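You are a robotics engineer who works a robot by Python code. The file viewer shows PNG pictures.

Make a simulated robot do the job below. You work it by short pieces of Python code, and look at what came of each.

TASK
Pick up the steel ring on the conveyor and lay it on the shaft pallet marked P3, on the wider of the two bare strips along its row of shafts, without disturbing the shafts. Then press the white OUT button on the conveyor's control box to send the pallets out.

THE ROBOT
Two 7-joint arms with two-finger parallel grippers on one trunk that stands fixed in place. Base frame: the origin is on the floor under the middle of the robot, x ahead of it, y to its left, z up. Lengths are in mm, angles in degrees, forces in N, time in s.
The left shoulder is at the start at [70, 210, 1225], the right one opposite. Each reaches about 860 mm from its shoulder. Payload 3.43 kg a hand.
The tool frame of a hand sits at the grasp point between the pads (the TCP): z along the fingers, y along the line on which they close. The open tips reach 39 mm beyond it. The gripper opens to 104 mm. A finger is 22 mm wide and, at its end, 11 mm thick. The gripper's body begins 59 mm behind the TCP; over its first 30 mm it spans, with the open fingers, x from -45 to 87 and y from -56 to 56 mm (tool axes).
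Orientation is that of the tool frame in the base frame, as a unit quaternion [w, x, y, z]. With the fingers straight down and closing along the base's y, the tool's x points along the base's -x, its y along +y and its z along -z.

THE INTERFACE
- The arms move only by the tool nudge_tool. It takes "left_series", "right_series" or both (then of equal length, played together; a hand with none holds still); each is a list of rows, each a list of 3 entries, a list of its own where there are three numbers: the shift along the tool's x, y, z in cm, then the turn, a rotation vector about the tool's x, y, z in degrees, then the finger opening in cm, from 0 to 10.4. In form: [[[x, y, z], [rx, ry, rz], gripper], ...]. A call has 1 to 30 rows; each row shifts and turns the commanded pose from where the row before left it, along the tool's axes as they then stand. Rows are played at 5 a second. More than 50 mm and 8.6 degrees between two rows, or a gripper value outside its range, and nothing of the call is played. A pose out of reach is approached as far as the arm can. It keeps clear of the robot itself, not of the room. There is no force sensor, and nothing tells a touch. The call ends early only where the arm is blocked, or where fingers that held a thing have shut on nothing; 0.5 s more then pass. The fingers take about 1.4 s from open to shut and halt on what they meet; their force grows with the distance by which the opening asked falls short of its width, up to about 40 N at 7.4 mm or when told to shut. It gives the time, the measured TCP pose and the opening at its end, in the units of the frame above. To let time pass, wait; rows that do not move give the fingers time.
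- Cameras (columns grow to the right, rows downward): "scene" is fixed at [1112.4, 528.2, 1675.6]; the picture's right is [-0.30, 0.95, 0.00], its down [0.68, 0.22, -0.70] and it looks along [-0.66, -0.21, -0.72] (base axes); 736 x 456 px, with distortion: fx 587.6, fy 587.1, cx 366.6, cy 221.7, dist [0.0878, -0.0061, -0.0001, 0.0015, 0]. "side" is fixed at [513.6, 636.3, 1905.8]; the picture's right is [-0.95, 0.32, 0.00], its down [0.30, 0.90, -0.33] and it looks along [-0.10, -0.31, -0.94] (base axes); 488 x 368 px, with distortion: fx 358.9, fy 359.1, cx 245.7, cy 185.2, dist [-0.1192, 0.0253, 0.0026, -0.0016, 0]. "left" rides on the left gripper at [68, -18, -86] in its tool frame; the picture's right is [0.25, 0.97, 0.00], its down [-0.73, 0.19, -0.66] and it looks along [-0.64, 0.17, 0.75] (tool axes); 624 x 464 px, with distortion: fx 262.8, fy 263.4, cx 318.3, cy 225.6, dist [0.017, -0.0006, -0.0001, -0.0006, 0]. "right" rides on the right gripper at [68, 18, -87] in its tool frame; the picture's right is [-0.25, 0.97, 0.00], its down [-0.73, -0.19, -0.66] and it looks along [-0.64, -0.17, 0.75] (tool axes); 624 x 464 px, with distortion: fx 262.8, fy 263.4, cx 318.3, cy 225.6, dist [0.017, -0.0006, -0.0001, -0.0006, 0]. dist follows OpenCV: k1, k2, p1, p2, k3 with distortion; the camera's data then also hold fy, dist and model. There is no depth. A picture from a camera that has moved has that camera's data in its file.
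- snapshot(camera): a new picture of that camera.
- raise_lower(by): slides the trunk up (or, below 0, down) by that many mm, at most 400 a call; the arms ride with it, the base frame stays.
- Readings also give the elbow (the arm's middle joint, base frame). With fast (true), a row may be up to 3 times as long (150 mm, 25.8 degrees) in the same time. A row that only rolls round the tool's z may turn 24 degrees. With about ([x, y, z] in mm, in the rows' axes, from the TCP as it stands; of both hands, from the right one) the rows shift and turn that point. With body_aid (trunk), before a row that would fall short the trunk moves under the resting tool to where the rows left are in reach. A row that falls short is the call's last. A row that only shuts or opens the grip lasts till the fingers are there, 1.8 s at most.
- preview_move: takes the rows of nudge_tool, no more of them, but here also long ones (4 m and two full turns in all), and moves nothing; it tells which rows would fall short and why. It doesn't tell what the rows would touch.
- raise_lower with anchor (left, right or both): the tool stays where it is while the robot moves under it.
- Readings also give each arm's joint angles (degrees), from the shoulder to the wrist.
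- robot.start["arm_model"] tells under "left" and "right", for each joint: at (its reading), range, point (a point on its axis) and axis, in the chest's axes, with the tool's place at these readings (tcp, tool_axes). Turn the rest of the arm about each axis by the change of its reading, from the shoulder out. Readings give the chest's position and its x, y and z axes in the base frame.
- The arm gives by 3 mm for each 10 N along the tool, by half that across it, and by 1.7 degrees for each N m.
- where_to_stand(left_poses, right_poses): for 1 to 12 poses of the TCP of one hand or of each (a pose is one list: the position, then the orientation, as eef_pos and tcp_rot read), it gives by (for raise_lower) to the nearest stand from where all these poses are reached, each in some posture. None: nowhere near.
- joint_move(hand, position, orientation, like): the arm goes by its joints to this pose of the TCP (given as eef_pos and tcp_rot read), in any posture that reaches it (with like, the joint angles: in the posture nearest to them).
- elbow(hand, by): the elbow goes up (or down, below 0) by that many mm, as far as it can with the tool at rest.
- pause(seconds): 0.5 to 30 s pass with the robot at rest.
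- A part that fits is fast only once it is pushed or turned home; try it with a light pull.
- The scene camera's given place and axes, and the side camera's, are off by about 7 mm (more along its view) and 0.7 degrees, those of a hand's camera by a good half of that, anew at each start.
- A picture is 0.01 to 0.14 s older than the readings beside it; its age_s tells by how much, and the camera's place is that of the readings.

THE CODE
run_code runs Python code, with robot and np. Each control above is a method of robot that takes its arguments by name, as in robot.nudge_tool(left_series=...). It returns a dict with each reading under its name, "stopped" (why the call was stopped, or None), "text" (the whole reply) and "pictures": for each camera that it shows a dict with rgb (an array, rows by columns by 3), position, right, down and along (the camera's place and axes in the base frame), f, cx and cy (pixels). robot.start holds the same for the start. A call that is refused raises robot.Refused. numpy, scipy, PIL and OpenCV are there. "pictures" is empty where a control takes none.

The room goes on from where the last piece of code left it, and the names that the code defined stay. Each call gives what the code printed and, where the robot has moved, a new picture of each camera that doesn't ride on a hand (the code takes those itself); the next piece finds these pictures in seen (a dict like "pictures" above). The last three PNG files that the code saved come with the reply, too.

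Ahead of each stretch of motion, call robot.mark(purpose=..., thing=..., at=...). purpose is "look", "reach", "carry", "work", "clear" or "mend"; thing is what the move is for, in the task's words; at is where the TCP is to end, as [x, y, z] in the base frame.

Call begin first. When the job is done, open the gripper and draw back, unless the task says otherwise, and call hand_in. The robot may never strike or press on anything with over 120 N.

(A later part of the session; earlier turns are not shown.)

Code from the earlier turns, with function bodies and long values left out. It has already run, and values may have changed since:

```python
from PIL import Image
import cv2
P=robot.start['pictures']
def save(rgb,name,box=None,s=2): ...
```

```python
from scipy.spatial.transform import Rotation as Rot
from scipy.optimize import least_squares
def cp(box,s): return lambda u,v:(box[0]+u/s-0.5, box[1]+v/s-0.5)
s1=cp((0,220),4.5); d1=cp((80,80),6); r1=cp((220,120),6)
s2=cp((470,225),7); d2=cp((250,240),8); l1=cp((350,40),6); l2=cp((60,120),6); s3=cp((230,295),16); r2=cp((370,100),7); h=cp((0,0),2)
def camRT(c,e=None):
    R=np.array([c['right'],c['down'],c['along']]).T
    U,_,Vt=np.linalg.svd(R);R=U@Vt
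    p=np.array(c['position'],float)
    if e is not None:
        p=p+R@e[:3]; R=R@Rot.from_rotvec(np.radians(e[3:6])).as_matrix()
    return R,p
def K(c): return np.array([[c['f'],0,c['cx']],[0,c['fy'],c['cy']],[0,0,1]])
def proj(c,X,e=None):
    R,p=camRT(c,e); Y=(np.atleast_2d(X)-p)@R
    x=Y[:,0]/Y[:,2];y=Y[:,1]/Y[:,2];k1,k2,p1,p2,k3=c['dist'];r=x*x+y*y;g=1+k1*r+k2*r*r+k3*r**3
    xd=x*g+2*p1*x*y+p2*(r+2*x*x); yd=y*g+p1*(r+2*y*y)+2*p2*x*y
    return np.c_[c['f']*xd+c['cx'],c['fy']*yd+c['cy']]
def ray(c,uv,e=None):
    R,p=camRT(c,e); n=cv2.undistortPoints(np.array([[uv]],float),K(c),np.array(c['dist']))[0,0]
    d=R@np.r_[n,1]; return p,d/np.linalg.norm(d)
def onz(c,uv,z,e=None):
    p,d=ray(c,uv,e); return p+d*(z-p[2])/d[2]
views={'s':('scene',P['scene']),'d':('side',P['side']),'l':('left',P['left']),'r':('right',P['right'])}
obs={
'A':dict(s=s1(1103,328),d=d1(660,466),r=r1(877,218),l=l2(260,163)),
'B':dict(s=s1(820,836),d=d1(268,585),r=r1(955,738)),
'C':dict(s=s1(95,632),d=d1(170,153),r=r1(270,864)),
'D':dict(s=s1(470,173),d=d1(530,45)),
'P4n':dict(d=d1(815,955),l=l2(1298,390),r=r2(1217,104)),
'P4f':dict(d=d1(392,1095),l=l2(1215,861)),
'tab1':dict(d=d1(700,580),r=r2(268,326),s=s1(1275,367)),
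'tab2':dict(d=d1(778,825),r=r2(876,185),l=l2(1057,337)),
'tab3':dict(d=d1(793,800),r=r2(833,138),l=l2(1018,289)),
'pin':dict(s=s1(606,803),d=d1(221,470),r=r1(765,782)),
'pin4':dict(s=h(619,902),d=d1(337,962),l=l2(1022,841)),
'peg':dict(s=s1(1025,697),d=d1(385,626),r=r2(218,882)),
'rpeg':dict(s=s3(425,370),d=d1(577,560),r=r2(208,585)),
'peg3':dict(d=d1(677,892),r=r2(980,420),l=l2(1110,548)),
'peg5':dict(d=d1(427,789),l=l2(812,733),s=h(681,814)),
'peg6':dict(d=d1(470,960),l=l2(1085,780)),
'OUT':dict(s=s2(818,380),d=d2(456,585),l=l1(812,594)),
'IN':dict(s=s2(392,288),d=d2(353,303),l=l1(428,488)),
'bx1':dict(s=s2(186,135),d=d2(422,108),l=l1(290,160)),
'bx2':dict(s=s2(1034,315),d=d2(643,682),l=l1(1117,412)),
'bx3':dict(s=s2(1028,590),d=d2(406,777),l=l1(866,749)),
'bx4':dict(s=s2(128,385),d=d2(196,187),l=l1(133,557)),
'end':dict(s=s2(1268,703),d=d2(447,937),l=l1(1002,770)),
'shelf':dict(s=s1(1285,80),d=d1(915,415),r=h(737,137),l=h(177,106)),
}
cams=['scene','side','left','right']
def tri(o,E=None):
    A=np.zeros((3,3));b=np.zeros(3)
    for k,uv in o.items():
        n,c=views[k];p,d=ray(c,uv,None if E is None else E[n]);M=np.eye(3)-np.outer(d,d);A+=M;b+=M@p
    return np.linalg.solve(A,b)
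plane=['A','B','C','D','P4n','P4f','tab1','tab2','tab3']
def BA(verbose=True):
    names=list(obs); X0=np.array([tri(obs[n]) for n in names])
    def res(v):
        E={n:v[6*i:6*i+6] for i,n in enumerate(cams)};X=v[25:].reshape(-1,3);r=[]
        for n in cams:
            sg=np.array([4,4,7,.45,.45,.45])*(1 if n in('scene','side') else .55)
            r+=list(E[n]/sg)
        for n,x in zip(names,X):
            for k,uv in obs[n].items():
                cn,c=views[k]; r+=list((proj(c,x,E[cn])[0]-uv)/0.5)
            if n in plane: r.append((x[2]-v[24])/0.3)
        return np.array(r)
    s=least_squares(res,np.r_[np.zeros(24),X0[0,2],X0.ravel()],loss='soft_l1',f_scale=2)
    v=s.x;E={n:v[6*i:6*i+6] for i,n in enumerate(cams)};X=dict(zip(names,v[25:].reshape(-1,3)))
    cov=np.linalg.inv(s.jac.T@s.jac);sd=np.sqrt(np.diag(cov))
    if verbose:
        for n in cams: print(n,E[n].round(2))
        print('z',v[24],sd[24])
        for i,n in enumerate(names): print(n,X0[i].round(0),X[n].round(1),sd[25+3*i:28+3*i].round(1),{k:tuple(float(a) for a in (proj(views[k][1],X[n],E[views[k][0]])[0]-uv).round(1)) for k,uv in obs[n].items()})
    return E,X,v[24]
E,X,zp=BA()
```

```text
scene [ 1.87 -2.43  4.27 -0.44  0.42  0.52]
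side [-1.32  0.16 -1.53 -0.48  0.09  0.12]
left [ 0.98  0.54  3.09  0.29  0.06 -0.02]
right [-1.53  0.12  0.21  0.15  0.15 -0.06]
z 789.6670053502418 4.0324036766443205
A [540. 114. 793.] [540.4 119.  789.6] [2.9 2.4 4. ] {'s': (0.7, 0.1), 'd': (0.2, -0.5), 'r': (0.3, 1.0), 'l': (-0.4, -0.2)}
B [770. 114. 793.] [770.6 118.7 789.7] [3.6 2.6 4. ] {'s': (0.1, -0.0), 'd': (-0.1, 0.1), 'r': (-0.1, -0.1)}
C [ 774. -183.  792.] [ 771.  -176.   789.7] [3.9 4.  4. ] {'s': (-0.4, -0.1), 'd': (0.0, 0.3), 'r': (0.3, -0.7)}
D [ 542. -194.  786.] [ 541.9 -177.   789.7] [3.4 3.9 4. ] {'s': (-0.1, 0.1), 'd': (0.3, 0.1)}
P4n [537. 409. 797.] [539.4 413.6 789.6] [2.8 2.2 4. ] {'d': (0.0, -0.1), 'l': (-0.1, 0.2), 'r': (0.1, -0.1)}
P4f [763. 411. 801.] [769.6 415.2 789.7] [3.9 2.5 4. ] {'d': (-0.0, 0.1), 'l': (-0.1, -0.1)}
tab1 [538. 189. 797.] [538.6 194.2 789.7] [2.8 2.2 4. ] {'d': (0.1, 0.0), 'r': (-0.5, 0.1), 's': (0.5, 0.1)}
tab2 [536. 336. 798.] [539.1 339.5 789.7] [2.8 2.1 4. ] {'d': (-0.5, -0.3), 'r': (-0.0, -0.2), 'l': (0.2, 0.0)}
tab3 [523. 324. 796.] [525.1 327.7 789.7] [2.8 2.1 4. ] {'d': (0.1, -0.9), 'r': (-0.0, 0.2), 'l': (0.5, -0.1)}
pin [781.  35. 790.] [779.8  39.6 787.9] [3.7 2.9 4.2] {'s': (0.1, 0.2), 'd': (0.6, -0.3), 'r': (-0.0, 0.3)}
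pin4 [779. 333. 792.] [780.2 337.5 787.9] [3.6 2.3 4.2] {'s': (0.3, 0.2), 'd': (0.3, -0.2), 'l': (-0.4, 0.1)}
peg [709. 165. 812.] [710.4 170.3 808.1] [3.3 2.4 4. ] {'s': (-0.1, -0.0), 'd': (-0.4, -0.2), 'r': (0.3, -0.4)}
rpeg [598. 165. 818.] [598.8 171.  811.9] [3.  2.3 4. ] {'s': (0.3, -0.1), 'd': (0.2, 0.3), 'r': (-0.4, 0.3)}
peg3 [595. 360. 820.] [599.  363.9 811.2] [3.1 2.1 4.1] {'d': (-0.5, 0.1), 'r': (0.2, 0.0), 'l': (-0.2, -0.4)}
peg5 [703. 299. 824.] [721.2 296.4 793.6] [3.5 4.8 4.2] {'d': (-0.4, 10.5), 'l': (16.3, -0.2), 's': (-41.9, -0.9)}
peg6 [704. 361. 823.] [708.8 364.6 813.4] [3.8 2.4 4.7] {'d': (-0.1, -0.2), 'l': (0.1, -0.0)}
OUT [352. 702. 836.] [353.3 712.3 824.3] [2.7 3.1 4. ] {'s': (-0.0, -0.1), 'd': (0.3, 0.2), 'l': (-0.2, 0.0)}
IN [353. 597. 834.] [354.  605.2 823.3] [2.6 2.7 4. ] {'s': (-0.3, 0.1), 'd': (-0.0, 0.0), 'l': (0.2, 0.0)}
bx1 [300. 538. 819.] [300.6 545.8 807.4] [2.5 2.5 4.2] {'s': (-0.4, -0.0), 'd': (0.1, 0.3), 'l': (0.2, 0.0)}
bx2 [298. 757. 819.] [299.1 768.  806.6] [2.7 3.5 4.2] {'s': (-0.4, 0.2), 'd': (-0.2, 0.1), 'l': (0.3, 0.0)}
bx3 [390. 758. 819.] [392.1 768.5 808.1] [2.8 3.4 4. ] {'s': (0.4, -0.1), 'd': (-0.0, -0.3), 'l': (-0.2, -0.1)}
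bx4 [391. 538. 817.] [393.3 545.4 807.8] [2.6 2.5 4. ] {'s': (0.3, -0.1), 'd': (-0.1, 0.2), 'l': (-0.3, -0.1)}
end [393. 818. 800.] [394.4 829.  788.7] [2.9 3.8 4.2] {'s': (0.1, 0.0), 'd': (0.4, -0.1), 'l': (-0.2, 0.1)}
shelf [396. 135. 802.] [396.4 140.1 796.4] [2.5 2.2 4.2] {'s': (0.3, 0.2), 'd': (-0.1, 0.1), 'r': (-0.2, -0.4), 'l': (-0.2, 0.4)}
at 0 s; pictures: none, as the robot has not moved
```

```python
obs['peg6']['s']=obs['peg5'].pop('s')
obs['rackN']=dict(s=s1(1018,408),d=d1(552,466),r=r1(888,418),l=l2(240,372))
obs['rackF']=dict(s=s1(893,615),d=d1(381,520),r=r1(925,640))
obs['rackF2']=dict(s=s1(839,602),d=d1(372,483),r=r1(864,652))
obs['bin1']=dict(s=s1(695,105),d=d1(578,138),r=r1(315,437))
obs['bin2']=dict(s=s1(1022,190),d=d1(660,365),r=r1(790,322))
E,X,zp=BA()
def ortho(c,e,z,xr,yr,s=3,grid=50):
    xs=np.arange(xr[1],xr[0],-1/s);ys=np.arange(yr[1],yr[0],-1/s)
    YY,XX=np.meshgrid(ys,xs);uv=proj(c,np.c_[XX.ravel(),YY.ravel(),np.full(XX.size,z)],e).astype(np.float32)
    im=cv2.remap(np.asarray(c['rgb']).astype(np.uint8),uv[:,0].reshape(XX.shape),uv[:,1].reshape(XX.shape),cv2.INTER_CUBIC)
    im=np.ascontiguousarray(im)
    for x in range(int(np.ceil(xr[0]/grid)*grid),xr[1],grid):
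        for y in range(int(np.ceil(yr[0]/grid)*grid),yr[1],grid):
            cv2.drawMarker(im,(int((yr[1]-y)*s),int((xr[1]-x)*s)),(0,200,255),cv2.MARKER_CROSS,7,1)
        cv2.putText(im,str(x),(0,int((xr[1]-x)*s)),0,.45,(0,255,255),1)
    for y in range(int(np.ceil(yr[0]/grid)*grid),yr[1],grid): cv2.putText(im,str(y),(int((yr[1]-y)*s),12),0,.45,(0,255,255),1)
    return im
for k in 'sdr':
    Image.fromarray(ortho(views[k][1],E[views[k][0]],zp,(480,850),(-220,260),2.6)).save(k+'.png')
```

```text
scene [ 3.46 -2.24  4.22 -0.46  0.34  0.53]
side [-2.29 -0.31 -1.29 -0.5   0.12  0.14]
left [0.87 0.13 3.4  0.25 0.02 0.06]
right [-1.53  0.42 -0.36  0.14  0.1  -0.13]
z 789.1188163007623 3.959746446753801
A [540. 114. 793.] [540.4 118.6 789. ] [2.8 2.3 4. ] {'s': (0.6, -0.0), 'd': (0.3, -0.5), 'r': (0.3, 0.8), 'l': (-0.3, -0.0)}
B [770. 114. 793.] [771.  118.5 789.1] [3.6 2.6 4. ] {'s': (-0.1, -0.0), 'd': (-0.2, 0.2), 'r': (-0.0, -0.2)}
C [ 774. -183.  792.] [ 771.5 -176.6  789.2] [3.9 3.9 4. ] {'s': (-0.5, -0.2), 'd': (-0.0, 0.3), 'r': (0.4, -1.0)}
D [ 542. -194.  786.] [ 542.2 -177.5  789.1] [3.4 3.8 4. ] {'s': (-0.1, 0.1), 'd': (0.2, 0.1)}
P4n [537. 409. 797.] [539.5 413.4 789.1] [2.8 2.2 4. ] {'d': (0.2, -0.1), 'l': (-0.0, 0.2), 'r': (0.0, -0.0)}
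P4f [763. 411. 801.] [770.1 414.6 789.1] [3.9 2.4 4. ] {'d': (-0.0, 0.1), 'l': (-0.0, -0.1)}
tab1 [538. 189. 797.] [538.9 194.  789.2] [2.8 2.2 4. ] {'d': (0.1, 0.1), 'r': (-0.4, 0.1), 's': (0.4, 0.1)}
tab2 [536. 336. 798.] [539.1 339.2 789.1] [2.8 2.1 4. ] {'d': (-0.4, -0.3), 'r': (-0.1, -0.2), 'l': (0.3, 0.0)}
tab3 [523. 324. 796.] [525.2 327.4 789.1] [2.8 2.1 4. ] {'d': (0.2, -0.9), 'r': (-0.1, 0.3), 'l': (0.5, -0.0)}
pin [781.  35. 790.] [780.3  39.4 787.5] [3.7 2.9 4.2] {'s': (-0.0, 0.1), 'd': (0.5, -0.2), 'r': (0.1, 0.2)}
pin4 [779. 333. 792.] [780.4 337.4 787.4] [3.6 2.3 4.1] {'s': (0.0, 0.1), 'd': (0.4, -0.1), 'l': (-0.1, 0.1)}
peg [709. 165. 812.] [710.8 170.3 807.7] [3.4 2.3 4. ] {'s': (-0.2, -0.1), 'd': (-0.4, -0.1), 'r': (0.4, -0.5)}
rpeg [598. 165. 818.] [599.1 170.9 811.4] [3.  2.2 3.9] {'s': (0.1, -0.1), 'd': (0.2, 0.3), 'r': (-0.3, 0.2)}
peg3 [595. 360. 820.] [598.9 363.6 811. ] [3.1 2.1 4.1] {'d': (-0.4, 0.1), 'r': (0.2, 0.1), 'l': (-0.1, -0.3)}
peg5 [704. 267. 823.] [708.2 268.8 813.8] [3.8 2.4 4.6] {'d': (-0.1, -0.2), 'l': (0.2, 0.0)}
peg6 [709. 359. 815.] [711.4 363.7 810.2] [3.3 2.2 3.9] {'d': (-0.6, 0.1), 'l': (0.2, -0.2), 's': (-0.1, -0.2)}
OUT [352. 702. 836.] [353.9 712.2 824. ] [2.7 3.1 3.9] {'s': (-0.0, -0.1), 'd': (0.3, 0.3), 'l': (-0.2, 0.0)}
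IN [353. 597. 834.] [354.4 605.2 822.9] [2.6 2.6 3.9] {'s': (-0.3, 0.1), 'd': (-0.0, 0.1), 'l': (0.2, 0.0)}
bx1 [300. 538. 819.] [301.  545.8 806.9] [2.5 2.4 4.2] {'s': (-0.4, -0.0), 'd': (0.1, 0.3), 'l': (0.1, 0.0)}
bx2 [298. 757. 819.] [299.8 767.8 806.5] [2.7 3.4 4.1] {'s': (-0.4, 0.2), 'd': (-0.2, 0.2), 'l': (0.3, 0.0)}
bx3 [390. 758. 819.] [392.7 768.3 808. ] [2.8 3.4 4. ] {'s': (0.4, -0.1), 'd': (-0.0, -0.3), 'l': (-0.2, -0.1)}
bx4 [391. 538. 817.] [393.7 545.3 807.3] [2.6 2.4 4. ] {'s': (0.3, -0.1), 'd': (-0.1, 0.2), 'l': (-0.3, -0.1)}
end [393. 818. 800.] [395.1 828.7 788.6] [2.9 3.7 4.1] {'s': (0.1, 0.0), 'd': (0.3, -0.1), 'l': (-0.2, 0.1)}
shelf [396. 135. 802.] [396.3 139.6 795.4] [2.5 2.2 4.1] {'s': (0.2, 0.2), 'd': (-0.0, 0.1), 'r': (-0.2, -0.5), 'l': (-0.2, 0.5)}
rackN [599. 107. 814.] [599.  111.5 809.8] [3.  2.4 3.9] {'s': (-0.3, -0.2), 'd': (-0.1, 0.4), 'r': (0.2, 0.2), 'l': (0.0, -0.4)}
rackF [696. 107. 816.] [696.2 111.3 811.6] [3.3 2.5 3.9] {'s': (0.1, 0.1), 'd': (0.2, -0.1), 'r': (-0.1, 0.2)}
rackF2 [696.  84. 815.] [696.5  89.2 811.2] [3.3 2.5 3.9] {'s': (-0.1, -0.1), 'd': (0.1, 0.3), 'r': (-0.1, 0.1)}
bin1 [531. -61. 863.] [530.1 -55.4 859.6] [2.9 3.  3.9] {'s': (0.5, 0.2), 'd': (0.2, 0.4), 'r': (-0.6, 0.5)}
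bin2 [527.  83. 858.] [529.   87.2 853.8] [2.8 2.4 3.7] {'s': (-0.0, 0.0), 'd': (-1.8, -1.0), 'r': (0.4, -0.6)}
at 0 s; pictures: s.png, d.png, r.png
```

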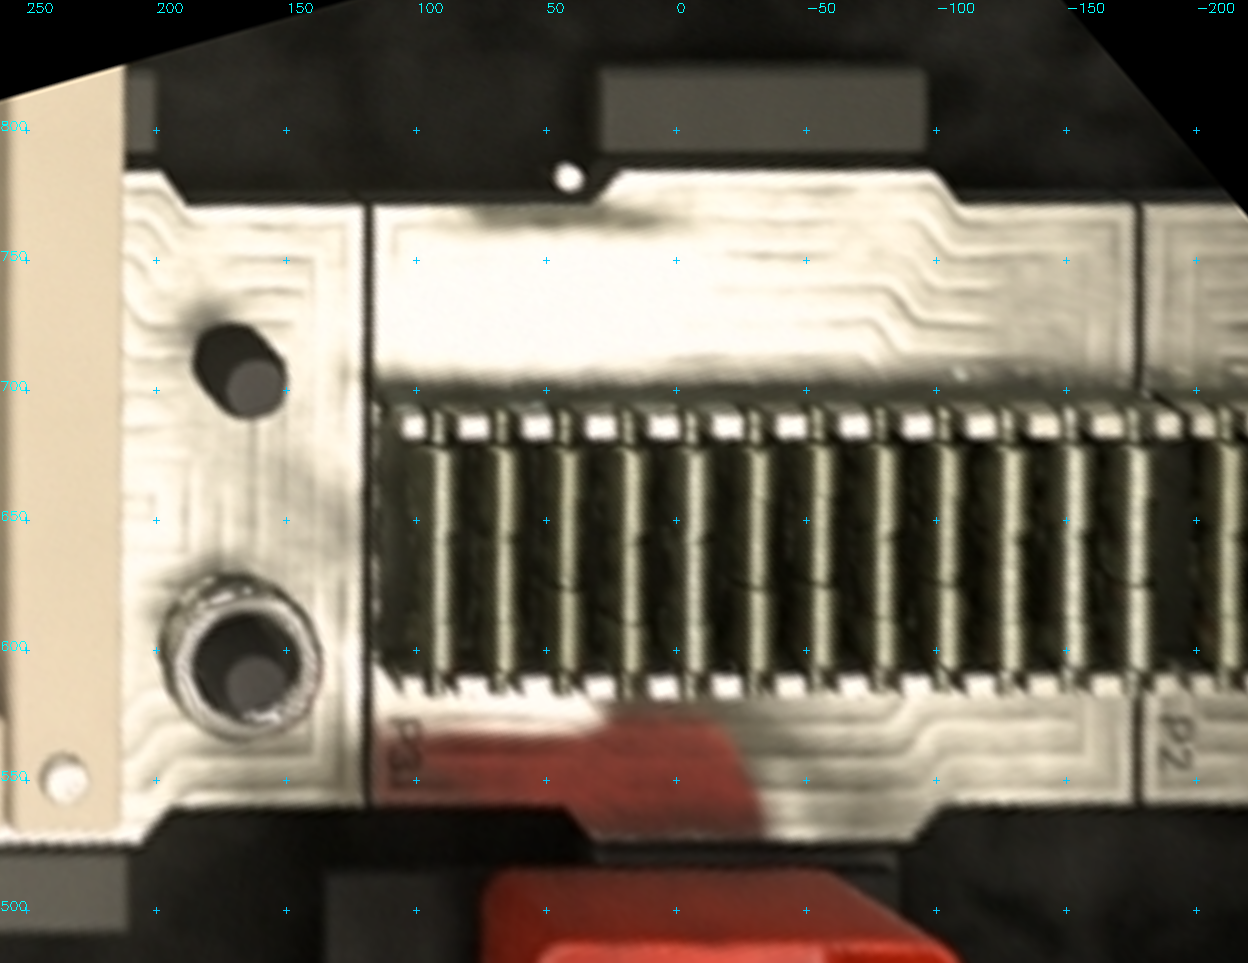

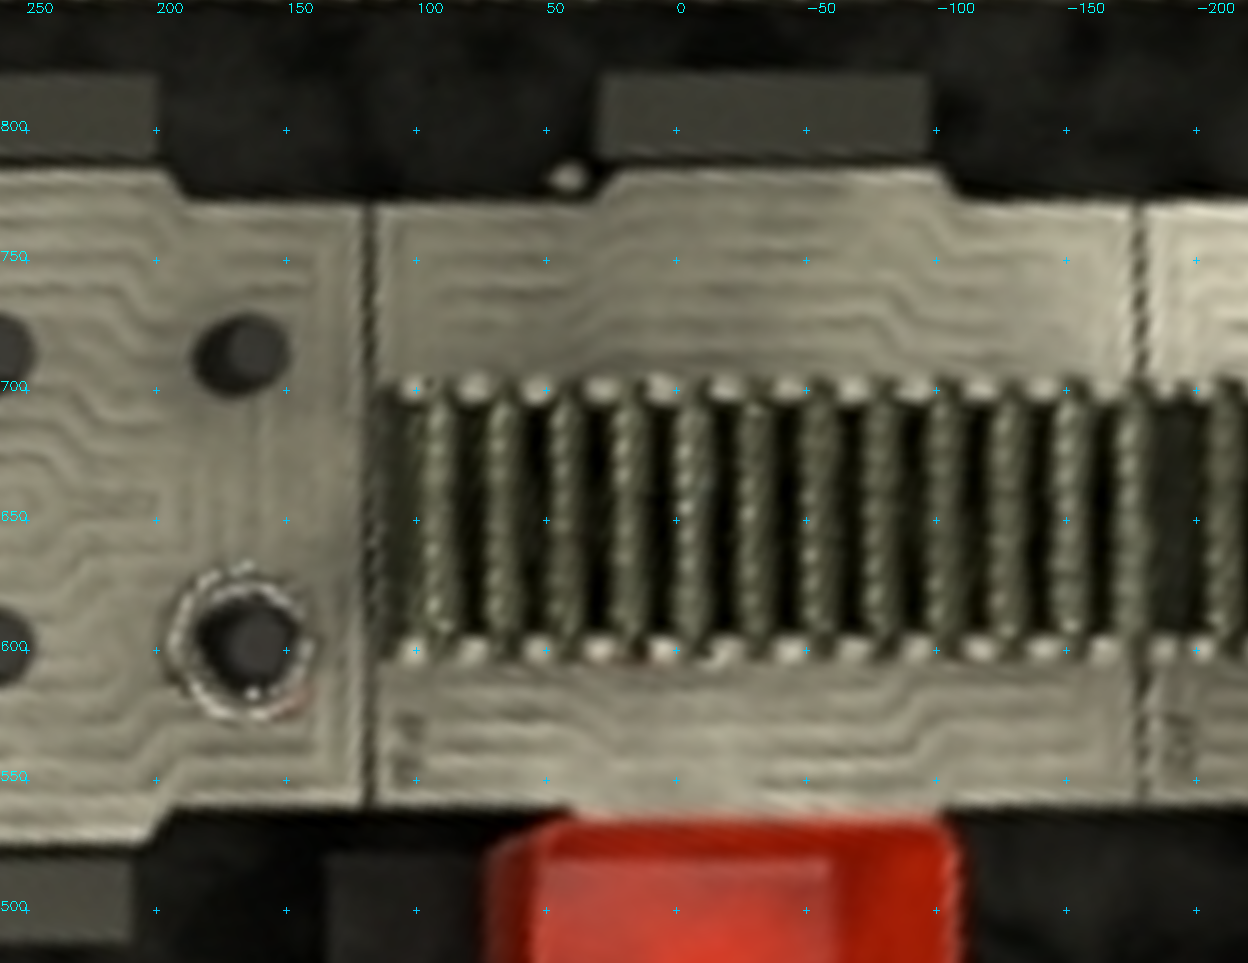

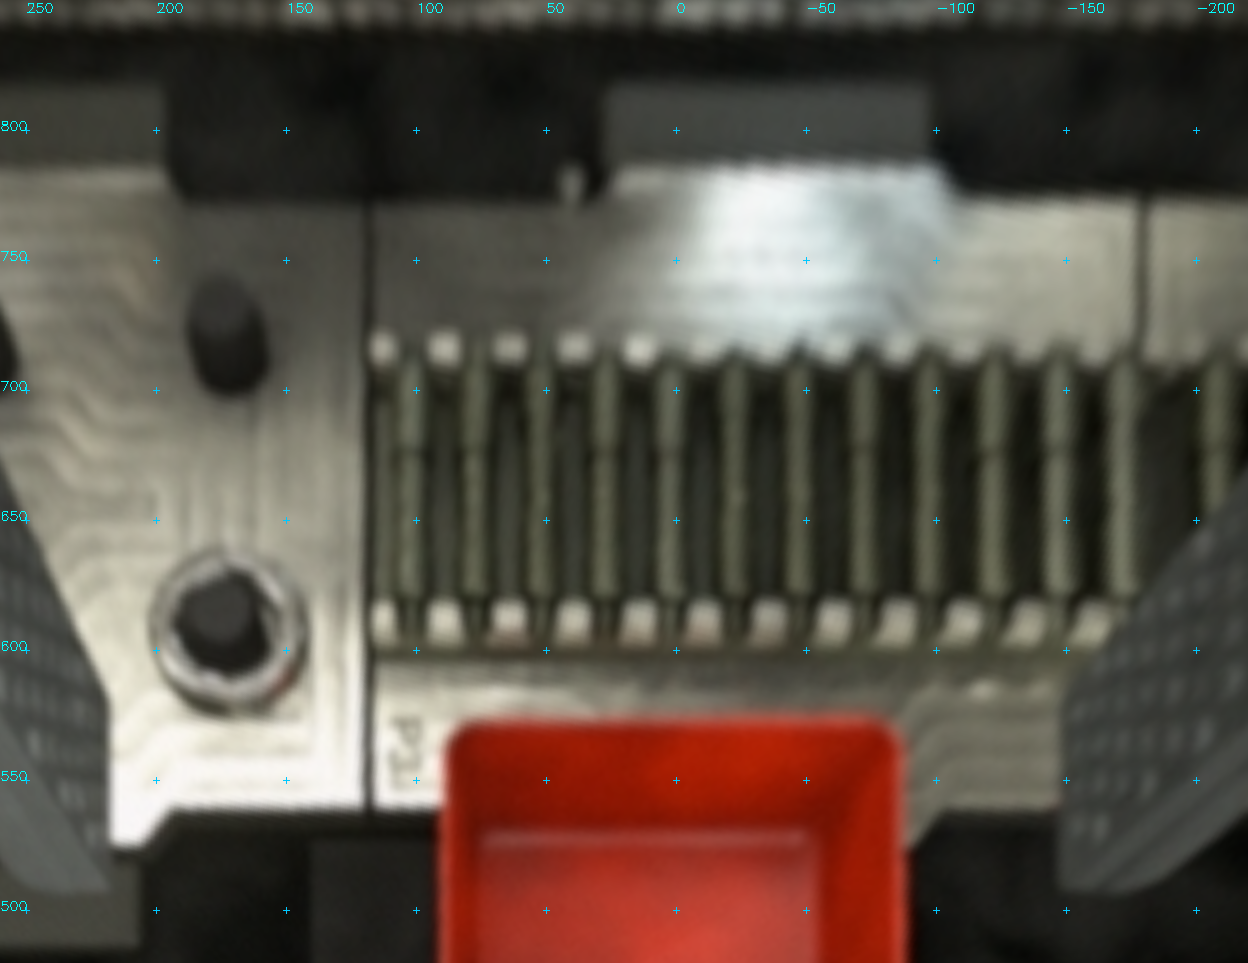

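```python
Rdown=np.array([[-1,0,0],[0,1,0],[0,0,-1.]]).T
def ori(tilt,yaw=0,flip=False):
    R=Rot.from_euler('z',yaw,degrees=True).as_matrix()@Rot.from_euler('y',-tilt,degrees=True).as_matrix()@Rdown
    if flip: R=R@Rot.from_euler('z',180,degrees=True).as_matrix()
    return R
def quat(R):
    q=Rot.from_matrix(R).as_quat(); return [float(q[3]),float(q[0]),float(q[1]),float(q[2])]
def q2R(q): return Rot.from_quat([q[1],q[2],q[3],q[0]]).as_matrix()
def pose(p,R): return [float(a) for a in p]+quat(R)
for flip in (False,True):
  for tilt in (0,10,15,20,25,30,35):
    R=ori(tilt,0,flip)
    g=np.array([600,171,795])-R[:,2]*35; pl=np.array([743,-35,795])-R[:,2]*35
    a=robot.where_to_stand(right_poses=[pose(g,R)]); b=robot.where_to_stand(right_poses=[pose(pl,R)])
    print(flip,tilt,a['text'][:150],'|',b['text'][:150])
print(robot.where_to_stand(left_poses=[pose([354,712,860],Rdown)]))
```

```text
False 0 by: None | by: None
False 10 by: None | by: None
False 15 by: None | by: None
False 20 by: None | by: -200.0
False 25 by: -100.0 | by: -200.0
False 30 by: -200.0 | by: -200.0
False 35 by: -200.0 | by: -200.0
True 0 by: None | by: None
True 10 by: None | by: None
True 15 by: None | by: None
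True 20 by: None | by: -200.0
True 25 by: -100.0 | by: -200.0
True 30 by: -200.0 | by: -200.0
True 35 by: -200.0 | by: -200.0
{'stopped': None, 'text': 'by: -100.0', 'by': -100.0, 'pictures': {}}
at 0 s; pictures: scene, side
```

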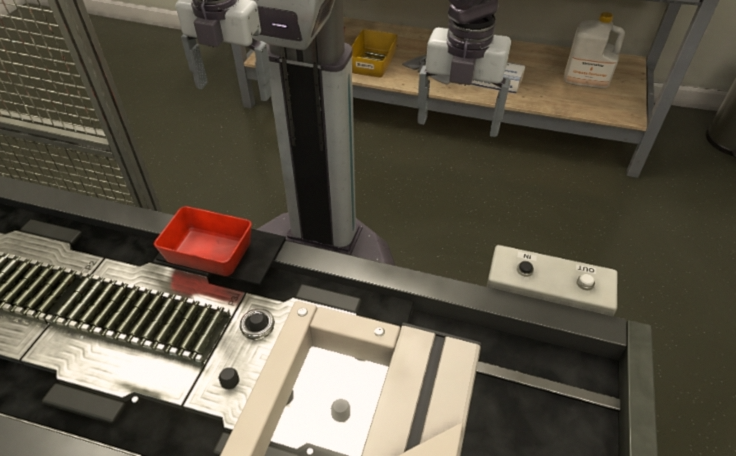

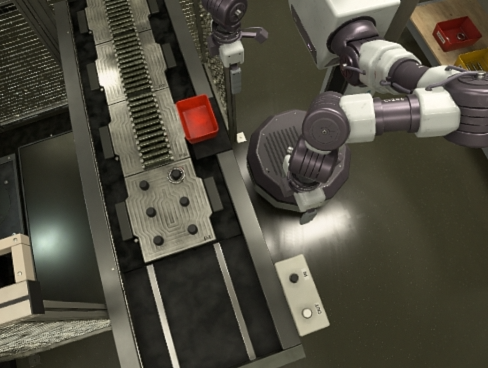

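```python
AM=robot.start['arm_model']
def fk(hand,q,st):
    m=AM[hand];R=np.eye(3);t=np.zeros(3);pts=[]
    for i in range(7):
        a=np.array(m['axis'][i]);a/=np.linalg.norm(a);p=np.array(m['point'][i]);pts.append(R@p+t)
        Ri=Rot.from_rotvec(a*np.radians(q[i]-m['at'][i])).as_matrix();t=t+R@(p-Ri@p);R=R@Ri
    C=np.array(st['chest axes']).T;c=np.array(st['chest position'])
    return C@(R@np.array(m['tcp'])+t)+c, C@R@np.array(m['tool_axes']).T,[C@p+c for p in pts]
def ik(hand,p,R,q0,st):
    rg=np.array(AM[hand]['range'])
    def f(q):
        a,B,_=fk(hand,q,st);return np.r_[a-p,np.degrees(Rot.from_matrix(B@R.T).as_rotvec())*4,(q-q0)*0.02]
    s=least_squares(f,np.clip(q0,rg[:,0]+.1,rg[:,1]-.1),bounds=(rg[:,0],rg[:,1]));return s.x,np.linalg.norm(s.fun[:6])
st=dict(robot.start)
print(fk('right',st['right_joint angles'],st)[0])
for dz in (-150,-200):
  st['chest position']=np.array(robot.start['chest position'])+[0,0,dz]
  for tilt in (22,25,28):
    q=np.array(st['right_joint angles'])
    for nm,tip,yaw in (('pre',[590,168,870],20),('g',[604,172,795],20),('up',[604,172,850],20),('ov',[747,-35,850],12),('pl',[747,-35,795],12)):
        R=ori(tilt,yaw);q,e=ik('right',np.array(tip)-39*R[:,2],R,q,st);print(dz,tilt,nm,q.round(0),round(e,1),fk('right',q,st)[2][3].round(0))
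  q,e=ik('left',np.array([354,712,858]),Rdown,np.array(st['left_joint angles']),st);print('L',q.round(0),e)
save(P['side']['rgb'],'d.png',None,3)
```

```text
[ 365.2484603    70.67611899 1158.79498606]
-150 22 pre [ 131.  -23. -143.   79.  -20.   23. -172.] 22.9 [ 327.  -55. 1264.]
-150 22 g [ 121.  -23. -146.   78.  -19.   15. -172.] 38.6 [ 357.  -56. 1216.]
-150 22 up [ 127.  -23. -145.   77.  -18.   22. -172.] 31.0 [ 339.  -56. 1248.]
-150 22 ov [ 121.   -7. -147.   75.  -31.   12. -172.] 99.4 [ 383. -151. 1231.]
-150 22 pl [ 115.   -8. -147.   74.  -32.    7. -172.] 102.1 [ 397. -147. 1197.]
-150 25 pre [ 131.  -23. -142.   82.  -22.   18. -172.] 19.4 [ 325.  -54. 1266.]
-150 25 g [ 121.  -23. -145.   80.  -21.   10. -172.] 35.5 [ 356.  -55. 1217.]
-150 25 up [ 128.  -23. -144.   80.  -20.   17. -172.] 27.7 [ 337.  -55. 1250.]
-150 25 ov [ 121.   -7. -147.   77.  -32.    9. -172.] 94.4 [ 383. -150. 1231.]
-150 25 pl [ 115.   -8. -147.   76.  -33.    3. -172.] 97.2 [ 397. -146. 1197.]
-150 28 pre [ 131.  -23. -141.   84.  -23.   14. -172.] 15.9 [ 324.  -54. 1267.]
-150 28 g [ 121.  -23. -143.   82.  -24.    5. -172.] 32.4 [ 356.  -55. 1217.]
-150 28 up [ 128.  -23. -143.   82.  -22.   12. -172.] 24.4 [ 336.  -55. 1251.]
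-150 28 ov [ 121.   -7. -147.   79.  -32.    5. -172.] 89.6 [ 382. -149. 1232.]
-150 28 pl [ 115.   -8. -147.   77.  -33.   -0. -172.] 92.4 [ 397. -145. 1197.]
L [-38. 123. -20.  63. -39.  48.  93.] 0.025185434661770995
-200 22 pre [ 136.  -23. -143.   77.  -18.   30. -172.] 17.9 [ 309.  -55. 1237.]
-200 22 g [ 127.  -23. -145.   77.  -18.   21. -172.] 31.6 [ 341.  -56. 1195.]
-200 22 up [ 132.  -23. -145.   75.  -17.   28. -172.] 25.4 [ 321.  -56. 1222.]
-200 22 ov [ 125.   -6. -147.   75.  -30.   17. -172.] 98.9 [ 369. -155. 1208.]
-200 22 pl [ 120.   -7. -147.   75.  -31.   12. -172.] 99.6 [ 385. -150. 1178.]
-200 25 pre [ 137.  -23. -142.   80.  -20.   26. -172.] 14.3 [ 306.  -54. 1240.]
-200 25 g [ 127.  -23. -144.   80.  -20.   16. -172.] 28.3 [ 339.  -55. 1197.]
-200 25 up [ 133.  -23. -144.   78.  -19.   24. -172.] 22.0 [ 319.  -55. 1225.]
-200 25 ov [ 126.   -6. -147.   77.  -30.   14. -172.] 93.8 [ 368. -154. 1209.]
-200 25 pl [ 120.   -7. -147.   77.  -32.    8. -172.] 94.6 [ 384. -149. 1179.]
-200 28 pre [ 137.  -23. -141.   82.  -21.   21. -172.] 10.7 [ 303.  -54. 1242.]
-200 28 g [ 127.  -23. -143.   82.  -22.   11. -172.] 25.1 [ 338.  -55. 1198.]
-200 28 up [ 134.  -23. -143.   80.  -20.   19. -172.] 18.6 [ 317.  -55. 1227.]
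-200 28 ov [ 126.   -7. -147.   79.  -31.   10. -172.] 88.9 [ 367. -153. 1210.]
-200 28 pl [ 120.   -7. -147.   79.  -32.    4. -172.] 89.7 [ 384. -149. 1179.]
L [-33. 127. -25.  62. -40.  54.  92.] 0.025957960998865416
at 0 s; pictures: d.png
```

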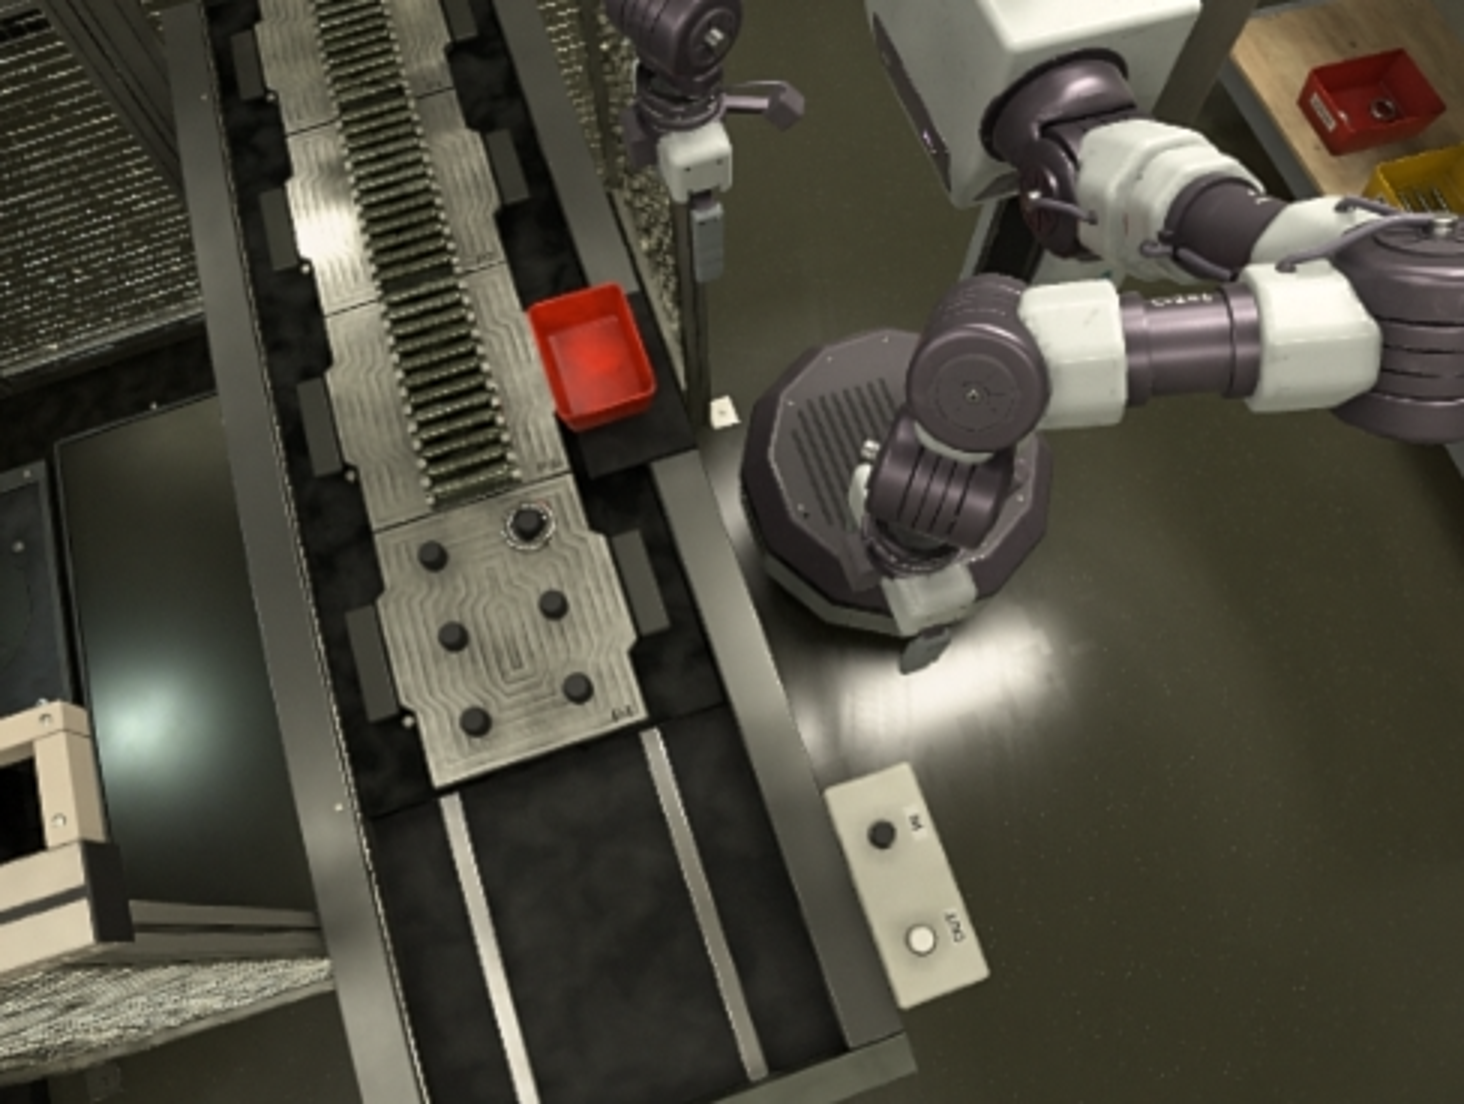

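```python
t3=cp((0,0),3)
print('frame',tri(dict(s=h(604,623),d=t3(45,719)),E),tri(dict(s=h(758,662),d=t3(58,820)),E))
def ikm(hand,p,R,q0,st,w=0.02,mg=12):
    rg=np.array(AM[hand]['range'])
    def f(q):
        a,B,_=fk(hand,q,st);return np.r_[a-p,np.degrees(Rot.from_matrix(B@R.T).as_rotvec())*4,(q-q0)*w,0.1*np.maximum(0,rg[:,0]+mg-q),0.1*np.maximum(0,q-rg[:,1]+mg)]
    s=least_squares(f,np.clip(q0,rg[:,0]+.1,rg[:,1]-.1),bounds=(rg[:,0],rg[:,1]),max_nfev=40);return s.x,np.linalg.norm(s.fun[:6])
st['chest position']=np.array(robot.start['chest position'])+[0,0,-200]
for hand,flip,y1,y2 in (('right',True,20,12),('left',False,0,-15)):
  for tilt in (25,30,35):
    q=np.array(st[hand+'_joint angles']);
    if flip:q[6]+=180
    for nm,tip,yaw in (('pre',[590,168,870],y1),('g',[604,172,795],y1),('ov',[747,-30,850],y2),('pl',[747,-30,795],y2)):
        R=ori(tilt,yaw,flip);q,e=ikm(hand,np.array(tip)-39*R[:,2],R,q,st);print(hand,tilt,nm,q.round(0),round(e,1),fk(hand,q,st)[2][3].round(0))
```

```text
frame [ 871.28744202  404.77651818 1299.98623357] [ 871.30446595  466.39586912 1300.48159641]
right 25 pre [ 124.  -18. -120.   70.  -52.   20.  -14.] 0.0 [ 349.  -75. 1198.]
right 25 g [ 111.  -18. -116.   64.  -58.    9.  -22.] 0.0 [ 380.  -72. 1128.]
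right 25 ov [ 112.   -4. -130.   45.  -53.   27.  -41.] 0.0 [ 403. -159. 1136.]
right 25 pl [ 107.   -3. -129.   48.  -50.   21.  -39.] 0.0 [ 412. -166. 1107.]
right 30 pre [ 125.  -16. -119.   77.  -51.   12.  -11.] 0.0 [ 351.  -86. 1203.]
right 30 g [ 111.  -16. -115.   72.  -56.    0.  -18.] 0.0 [ 384.  -85. 1132.]
right 30 ov [ 113.    1. -125.   57.  -51.   15.  -37.] 0.0 [ 403. -191. 1145.]
right 30 pl [ 107.    1. -126.   58.  -47.   10.  -37.] 0.0 [ 413. -194. 1114.]
right 35 pre [ 125.  -15. -119.   83.  -50.    3.   -7.] 0.0 [ 352.  -94. 1207.]
right 35 g [ 111.  -15. -116.   78.  -54.   -7.  -14.] 0.0 [ 386.  -93. 1134.]
right 35 ov [ 113.    4. -124.   66.  -47.    6.  -34.] 0.0 [ 402. -213. 1150.]
right 35 pl [ 108.    5. -125.   66.  -44.    1.  -33.] 0.0 [ 412. -214. 1118.]
left 25 pre [-66. 147.  81. 105. -80.  -3. 162.] 4.6 [ 357.  377. 1148.]
left 25 g [-66. 147.  64. 106. -62.  -8. 161.] 12.7 [ 360.  379. 1139.]
left 25 ov [-66. 147.  66.  97. -36.  -3. 139.] 168.3 [ 359.  379. 1141.]
left 25 pl [-66. 147.  60.  99. -31.  -4. 140.] 179.1 [ 360.  380. 1137.]
left 30 pre [-64. 147.  77. 110. -77.  -8. 167.] 0.3 [ 353.  377. 1157.]
left 30 g [-66. 147.  63. 110. -61. -15. 164.] 8.0 [ 360.  380. 1139.]
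left 30 ov [-66. 147.  65.  99. -34.  -6. 139.] 158.7 [ 359.  379. 1140.]
left 30 pl [-66. 147.  59. 101. -29.  -7. 139.] 170.8 [ 360.  380. 1137.]
left 35 pre [-60. 147.  71. 116. -72. -13. 171.] 0.1 [ 345.  378. 1172.]
left 35 g [-66. 147.  62. 114. -60. -22. 167.] 5.5 [ 360.  380. 1138.]
left 35 ov [-66. 147.  64. 100. -32.  -9. 138.] 150.1 [ 360.  379. 1140.]
left 35 pl [-66. 147.  57. 102. -26. -10. 138.] 163.5 [ 360.  381. 1136.]
at 0 s; pictures: none, as the robot has not moved
```

```python
def cur(hand,s): return np.array(s[hand+'_eef_pos'],float),q2R(s[hand+'_tcp_rot'])
def rows_from(p,R,poses):
    out=[]
    for p2,R2,g in poses:
        out.append([[float(a) for a in R.T@(p2-p)/10],[float(a) for a in np.degrees(Rot.from_matrix(R.T@R2).as_rotvec())],float(g)]);p,R=p2,R2
    return out
def chk(rows): print(len(rows),'rows, max',max(np.linalg.norm(r[0]) for r in rows)*10,max(np.linalg.norm(r[1]) for r in rows))
def prof(n,a=3,b=3):
    v=np.ones(n)
    for i in range(a): v[i]=min(v[i],(i+1)/(a+1))
    for i in range(b): v[-1-i]=min(v[-1-i],(i+1)/(b+1))
    return np.cumsum(v)/v.sum()
def bez(pts,t):
    pts=[np.array(p,float) for p in pts]
    while len(pts)>1: pts=[a*(1-t)+b*t for a,b in zip(pts,pts[1:])]
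    return pts[0]
TILT=27
Rg=ori(TILT,20,True); tip_pre=np.array([604,173,795])-Rg[:,2]*70; pre=tip_pre-39*Rg[:,2]
robot.mark(purpose='reach',thing='steel ring',at=[float(a) for a in pre])
S=robot.raise_lower(by=-200);print(S['text'])
p,R=cur('right',S);tip0=p+39*R[:,2]
poses=[]
for t in prof(23,2,3):
    Rt=ori(TILT*t,20*t)@Rot.from_euler('z',180*t,degrees=True).as_matrix()
    tip=bez([tip0,[480,120,935],tip_pre-Rg[:,2]*70,tip_pre],t)
    poses.append((tip-39*Rt[:,2],Rt,10.4-2.6*min(1,max(0,(t-0.3)/0.3))))
rows=rows_from(p,R,poses);chk(rows)
print(robot.preview_move(right_series=rows)['text'])
r1p=robot.snapshot(camera='right')['pictures']['right'];l1p=robot.snapshot(camera='left')['pictures']['left']
save(r1p['rgb'],'r.png');save(l1p['rgb'],'l.png')
```

```text
time: 3.0
left_eef_pos: [327.2, 442.0, 935.6]
left_tcp_rot: [-0.001, 0.0, 1.0, -0.001]
left_opening: 104.1
left_joint angles: [2.1, 130.3, 0.0, 123.3, -66.9, 34.0, 129.7]
left_elbow: [93.1, 480.7, 1253.9]
right_eef_pos: [369.8, 73.6, 958.1]
right_tcp_rot: [-0.001, 0.0, 1.0, -0.001]
right_opening: 103.8
right_joint angles: [139.1, -2.7, -104.7, 106.4, -57.0, 41.7, -154.7]
right_elbow: [303.8, -163.1, 1283.8]
trunk travel left (down, up): [-519.0, 421.0]
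chest position: [3.2, 3.6, 1024.4]
chest axes: [[1.0, 0.0, -0.0026], [0.0, 1.0, -0.0022], [0.0026, 0.0022, 1.0]]
23 rows, max 15.730880496272654 8.010787475770208
every row is in reach
at 3 s; pictures: scene, side, r.png, l.png
```

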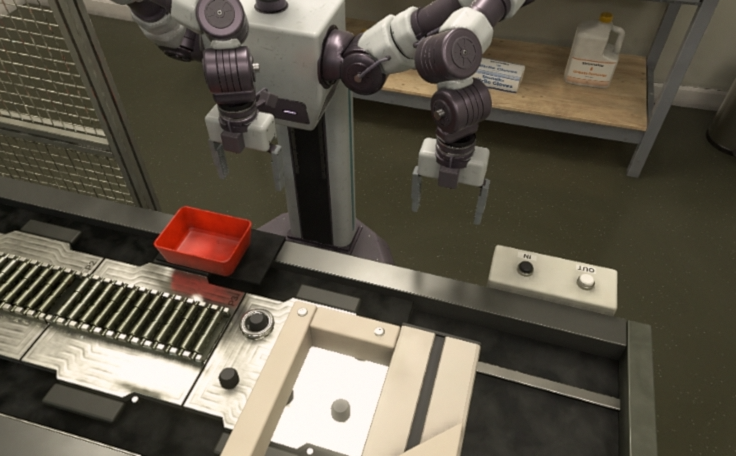

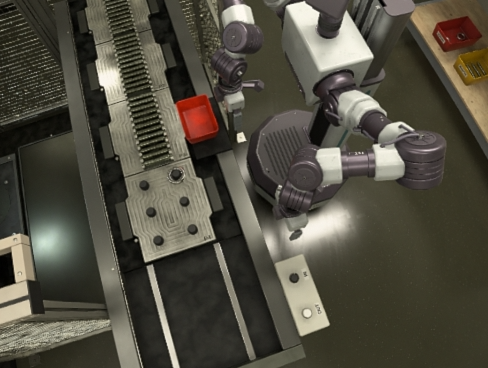

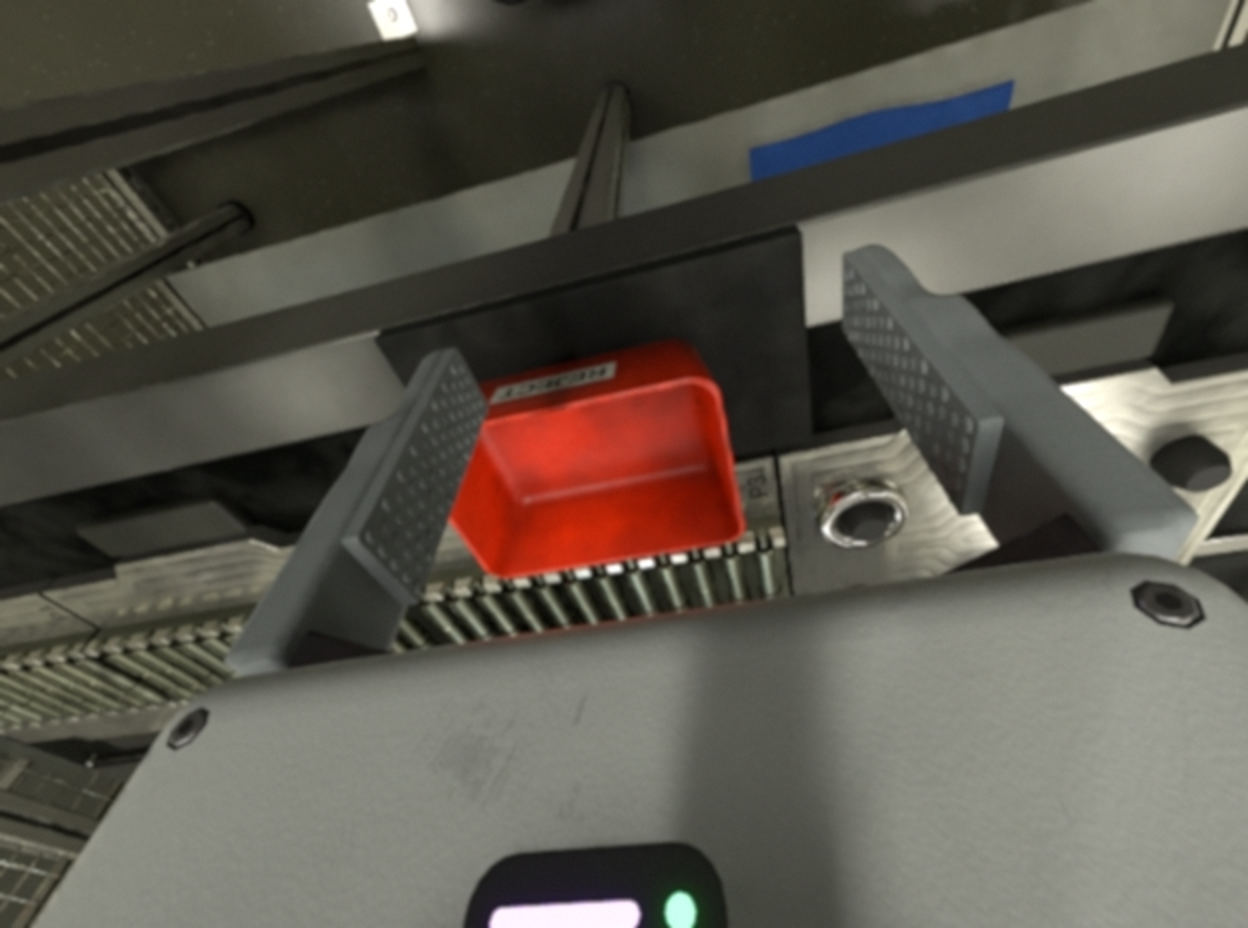

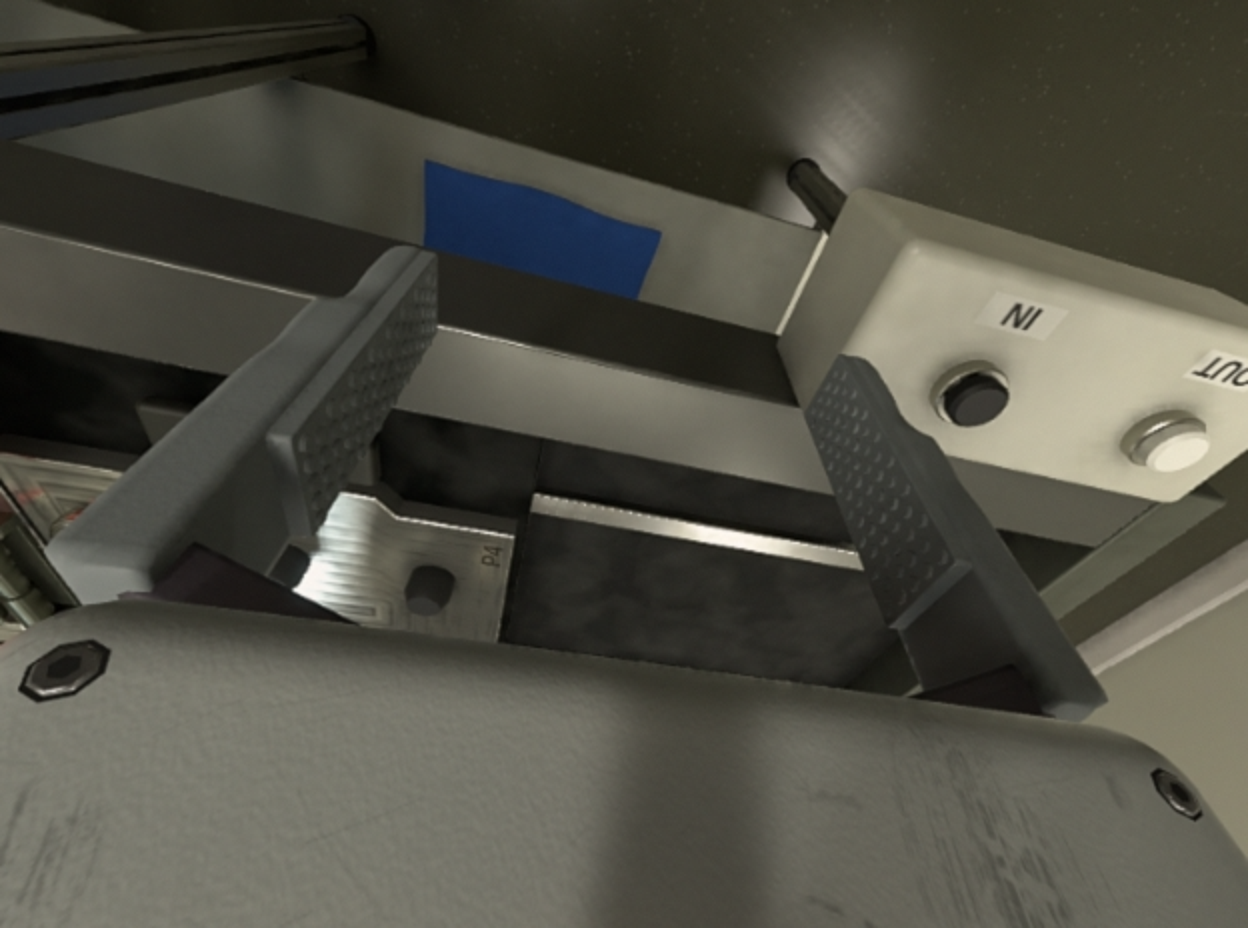

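```python
S1=S
robot.mark(purpose='reach',thing='steel ring',at=[float(a) for a in pre])
S=robot.nudge_tool(right_series=rows);print(S['text']);print(pre,quat(Rg))
cmd=(poses[-1][0],poses[-1][1]);S2=S
r2p=robot.snapshot(camera='right')['pictures']['right']
save(r2p['rgb'],'r.png')
save(r1p['rgb'],'r1.png',(350,170,624,310),5)
save(l1p['rgb'],'l1.png',(420,90,624,280),6)
```

```text
time: 8.6
left_eef_pos: [327.0, 441.5, 935.6]
left_tcp_rot: [-0.001, 0.0, 1.0, -0.001]
left_opening: 104.1
left_joint angles: [2.2, 130.2, 0.0, 123.5, -66.9, 33.9, 129.8]
left_elbow: [90.7, 479.4, 1255.9]
right_eef_pos: [557.1, 154.8, 894.5]
right_tcp_rot: [-0.042, 0.957, 0.172, 0.229]
right_opening: 78.8
right_joint angles: [115.2, -11.7, -102.2, 77.1, -68.9, 2.4, -18.7]
right_elbow: [379.7, -109.2, 1165.6]
right joints allow a turn about the tool's z of: [200.0, -140.0]
trunk travel left (down, up): [-519.0, 421.0]
chest position: [3.7, 3.9, 1024.7]
chest axes: [[1.0, 0.0, -0.0031], [0.0, 1.0, -0.0024], [0.0031, 0.0024, 1.0]]
[557.49934405 156.07514536 892.11971114] [-0.040537362018371444, 0.9575974364034956, 0.1688502646951947, 0.22989880423005152]
at 9 s; pictures: scene, side, r.png, r1.png, l1.png
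```

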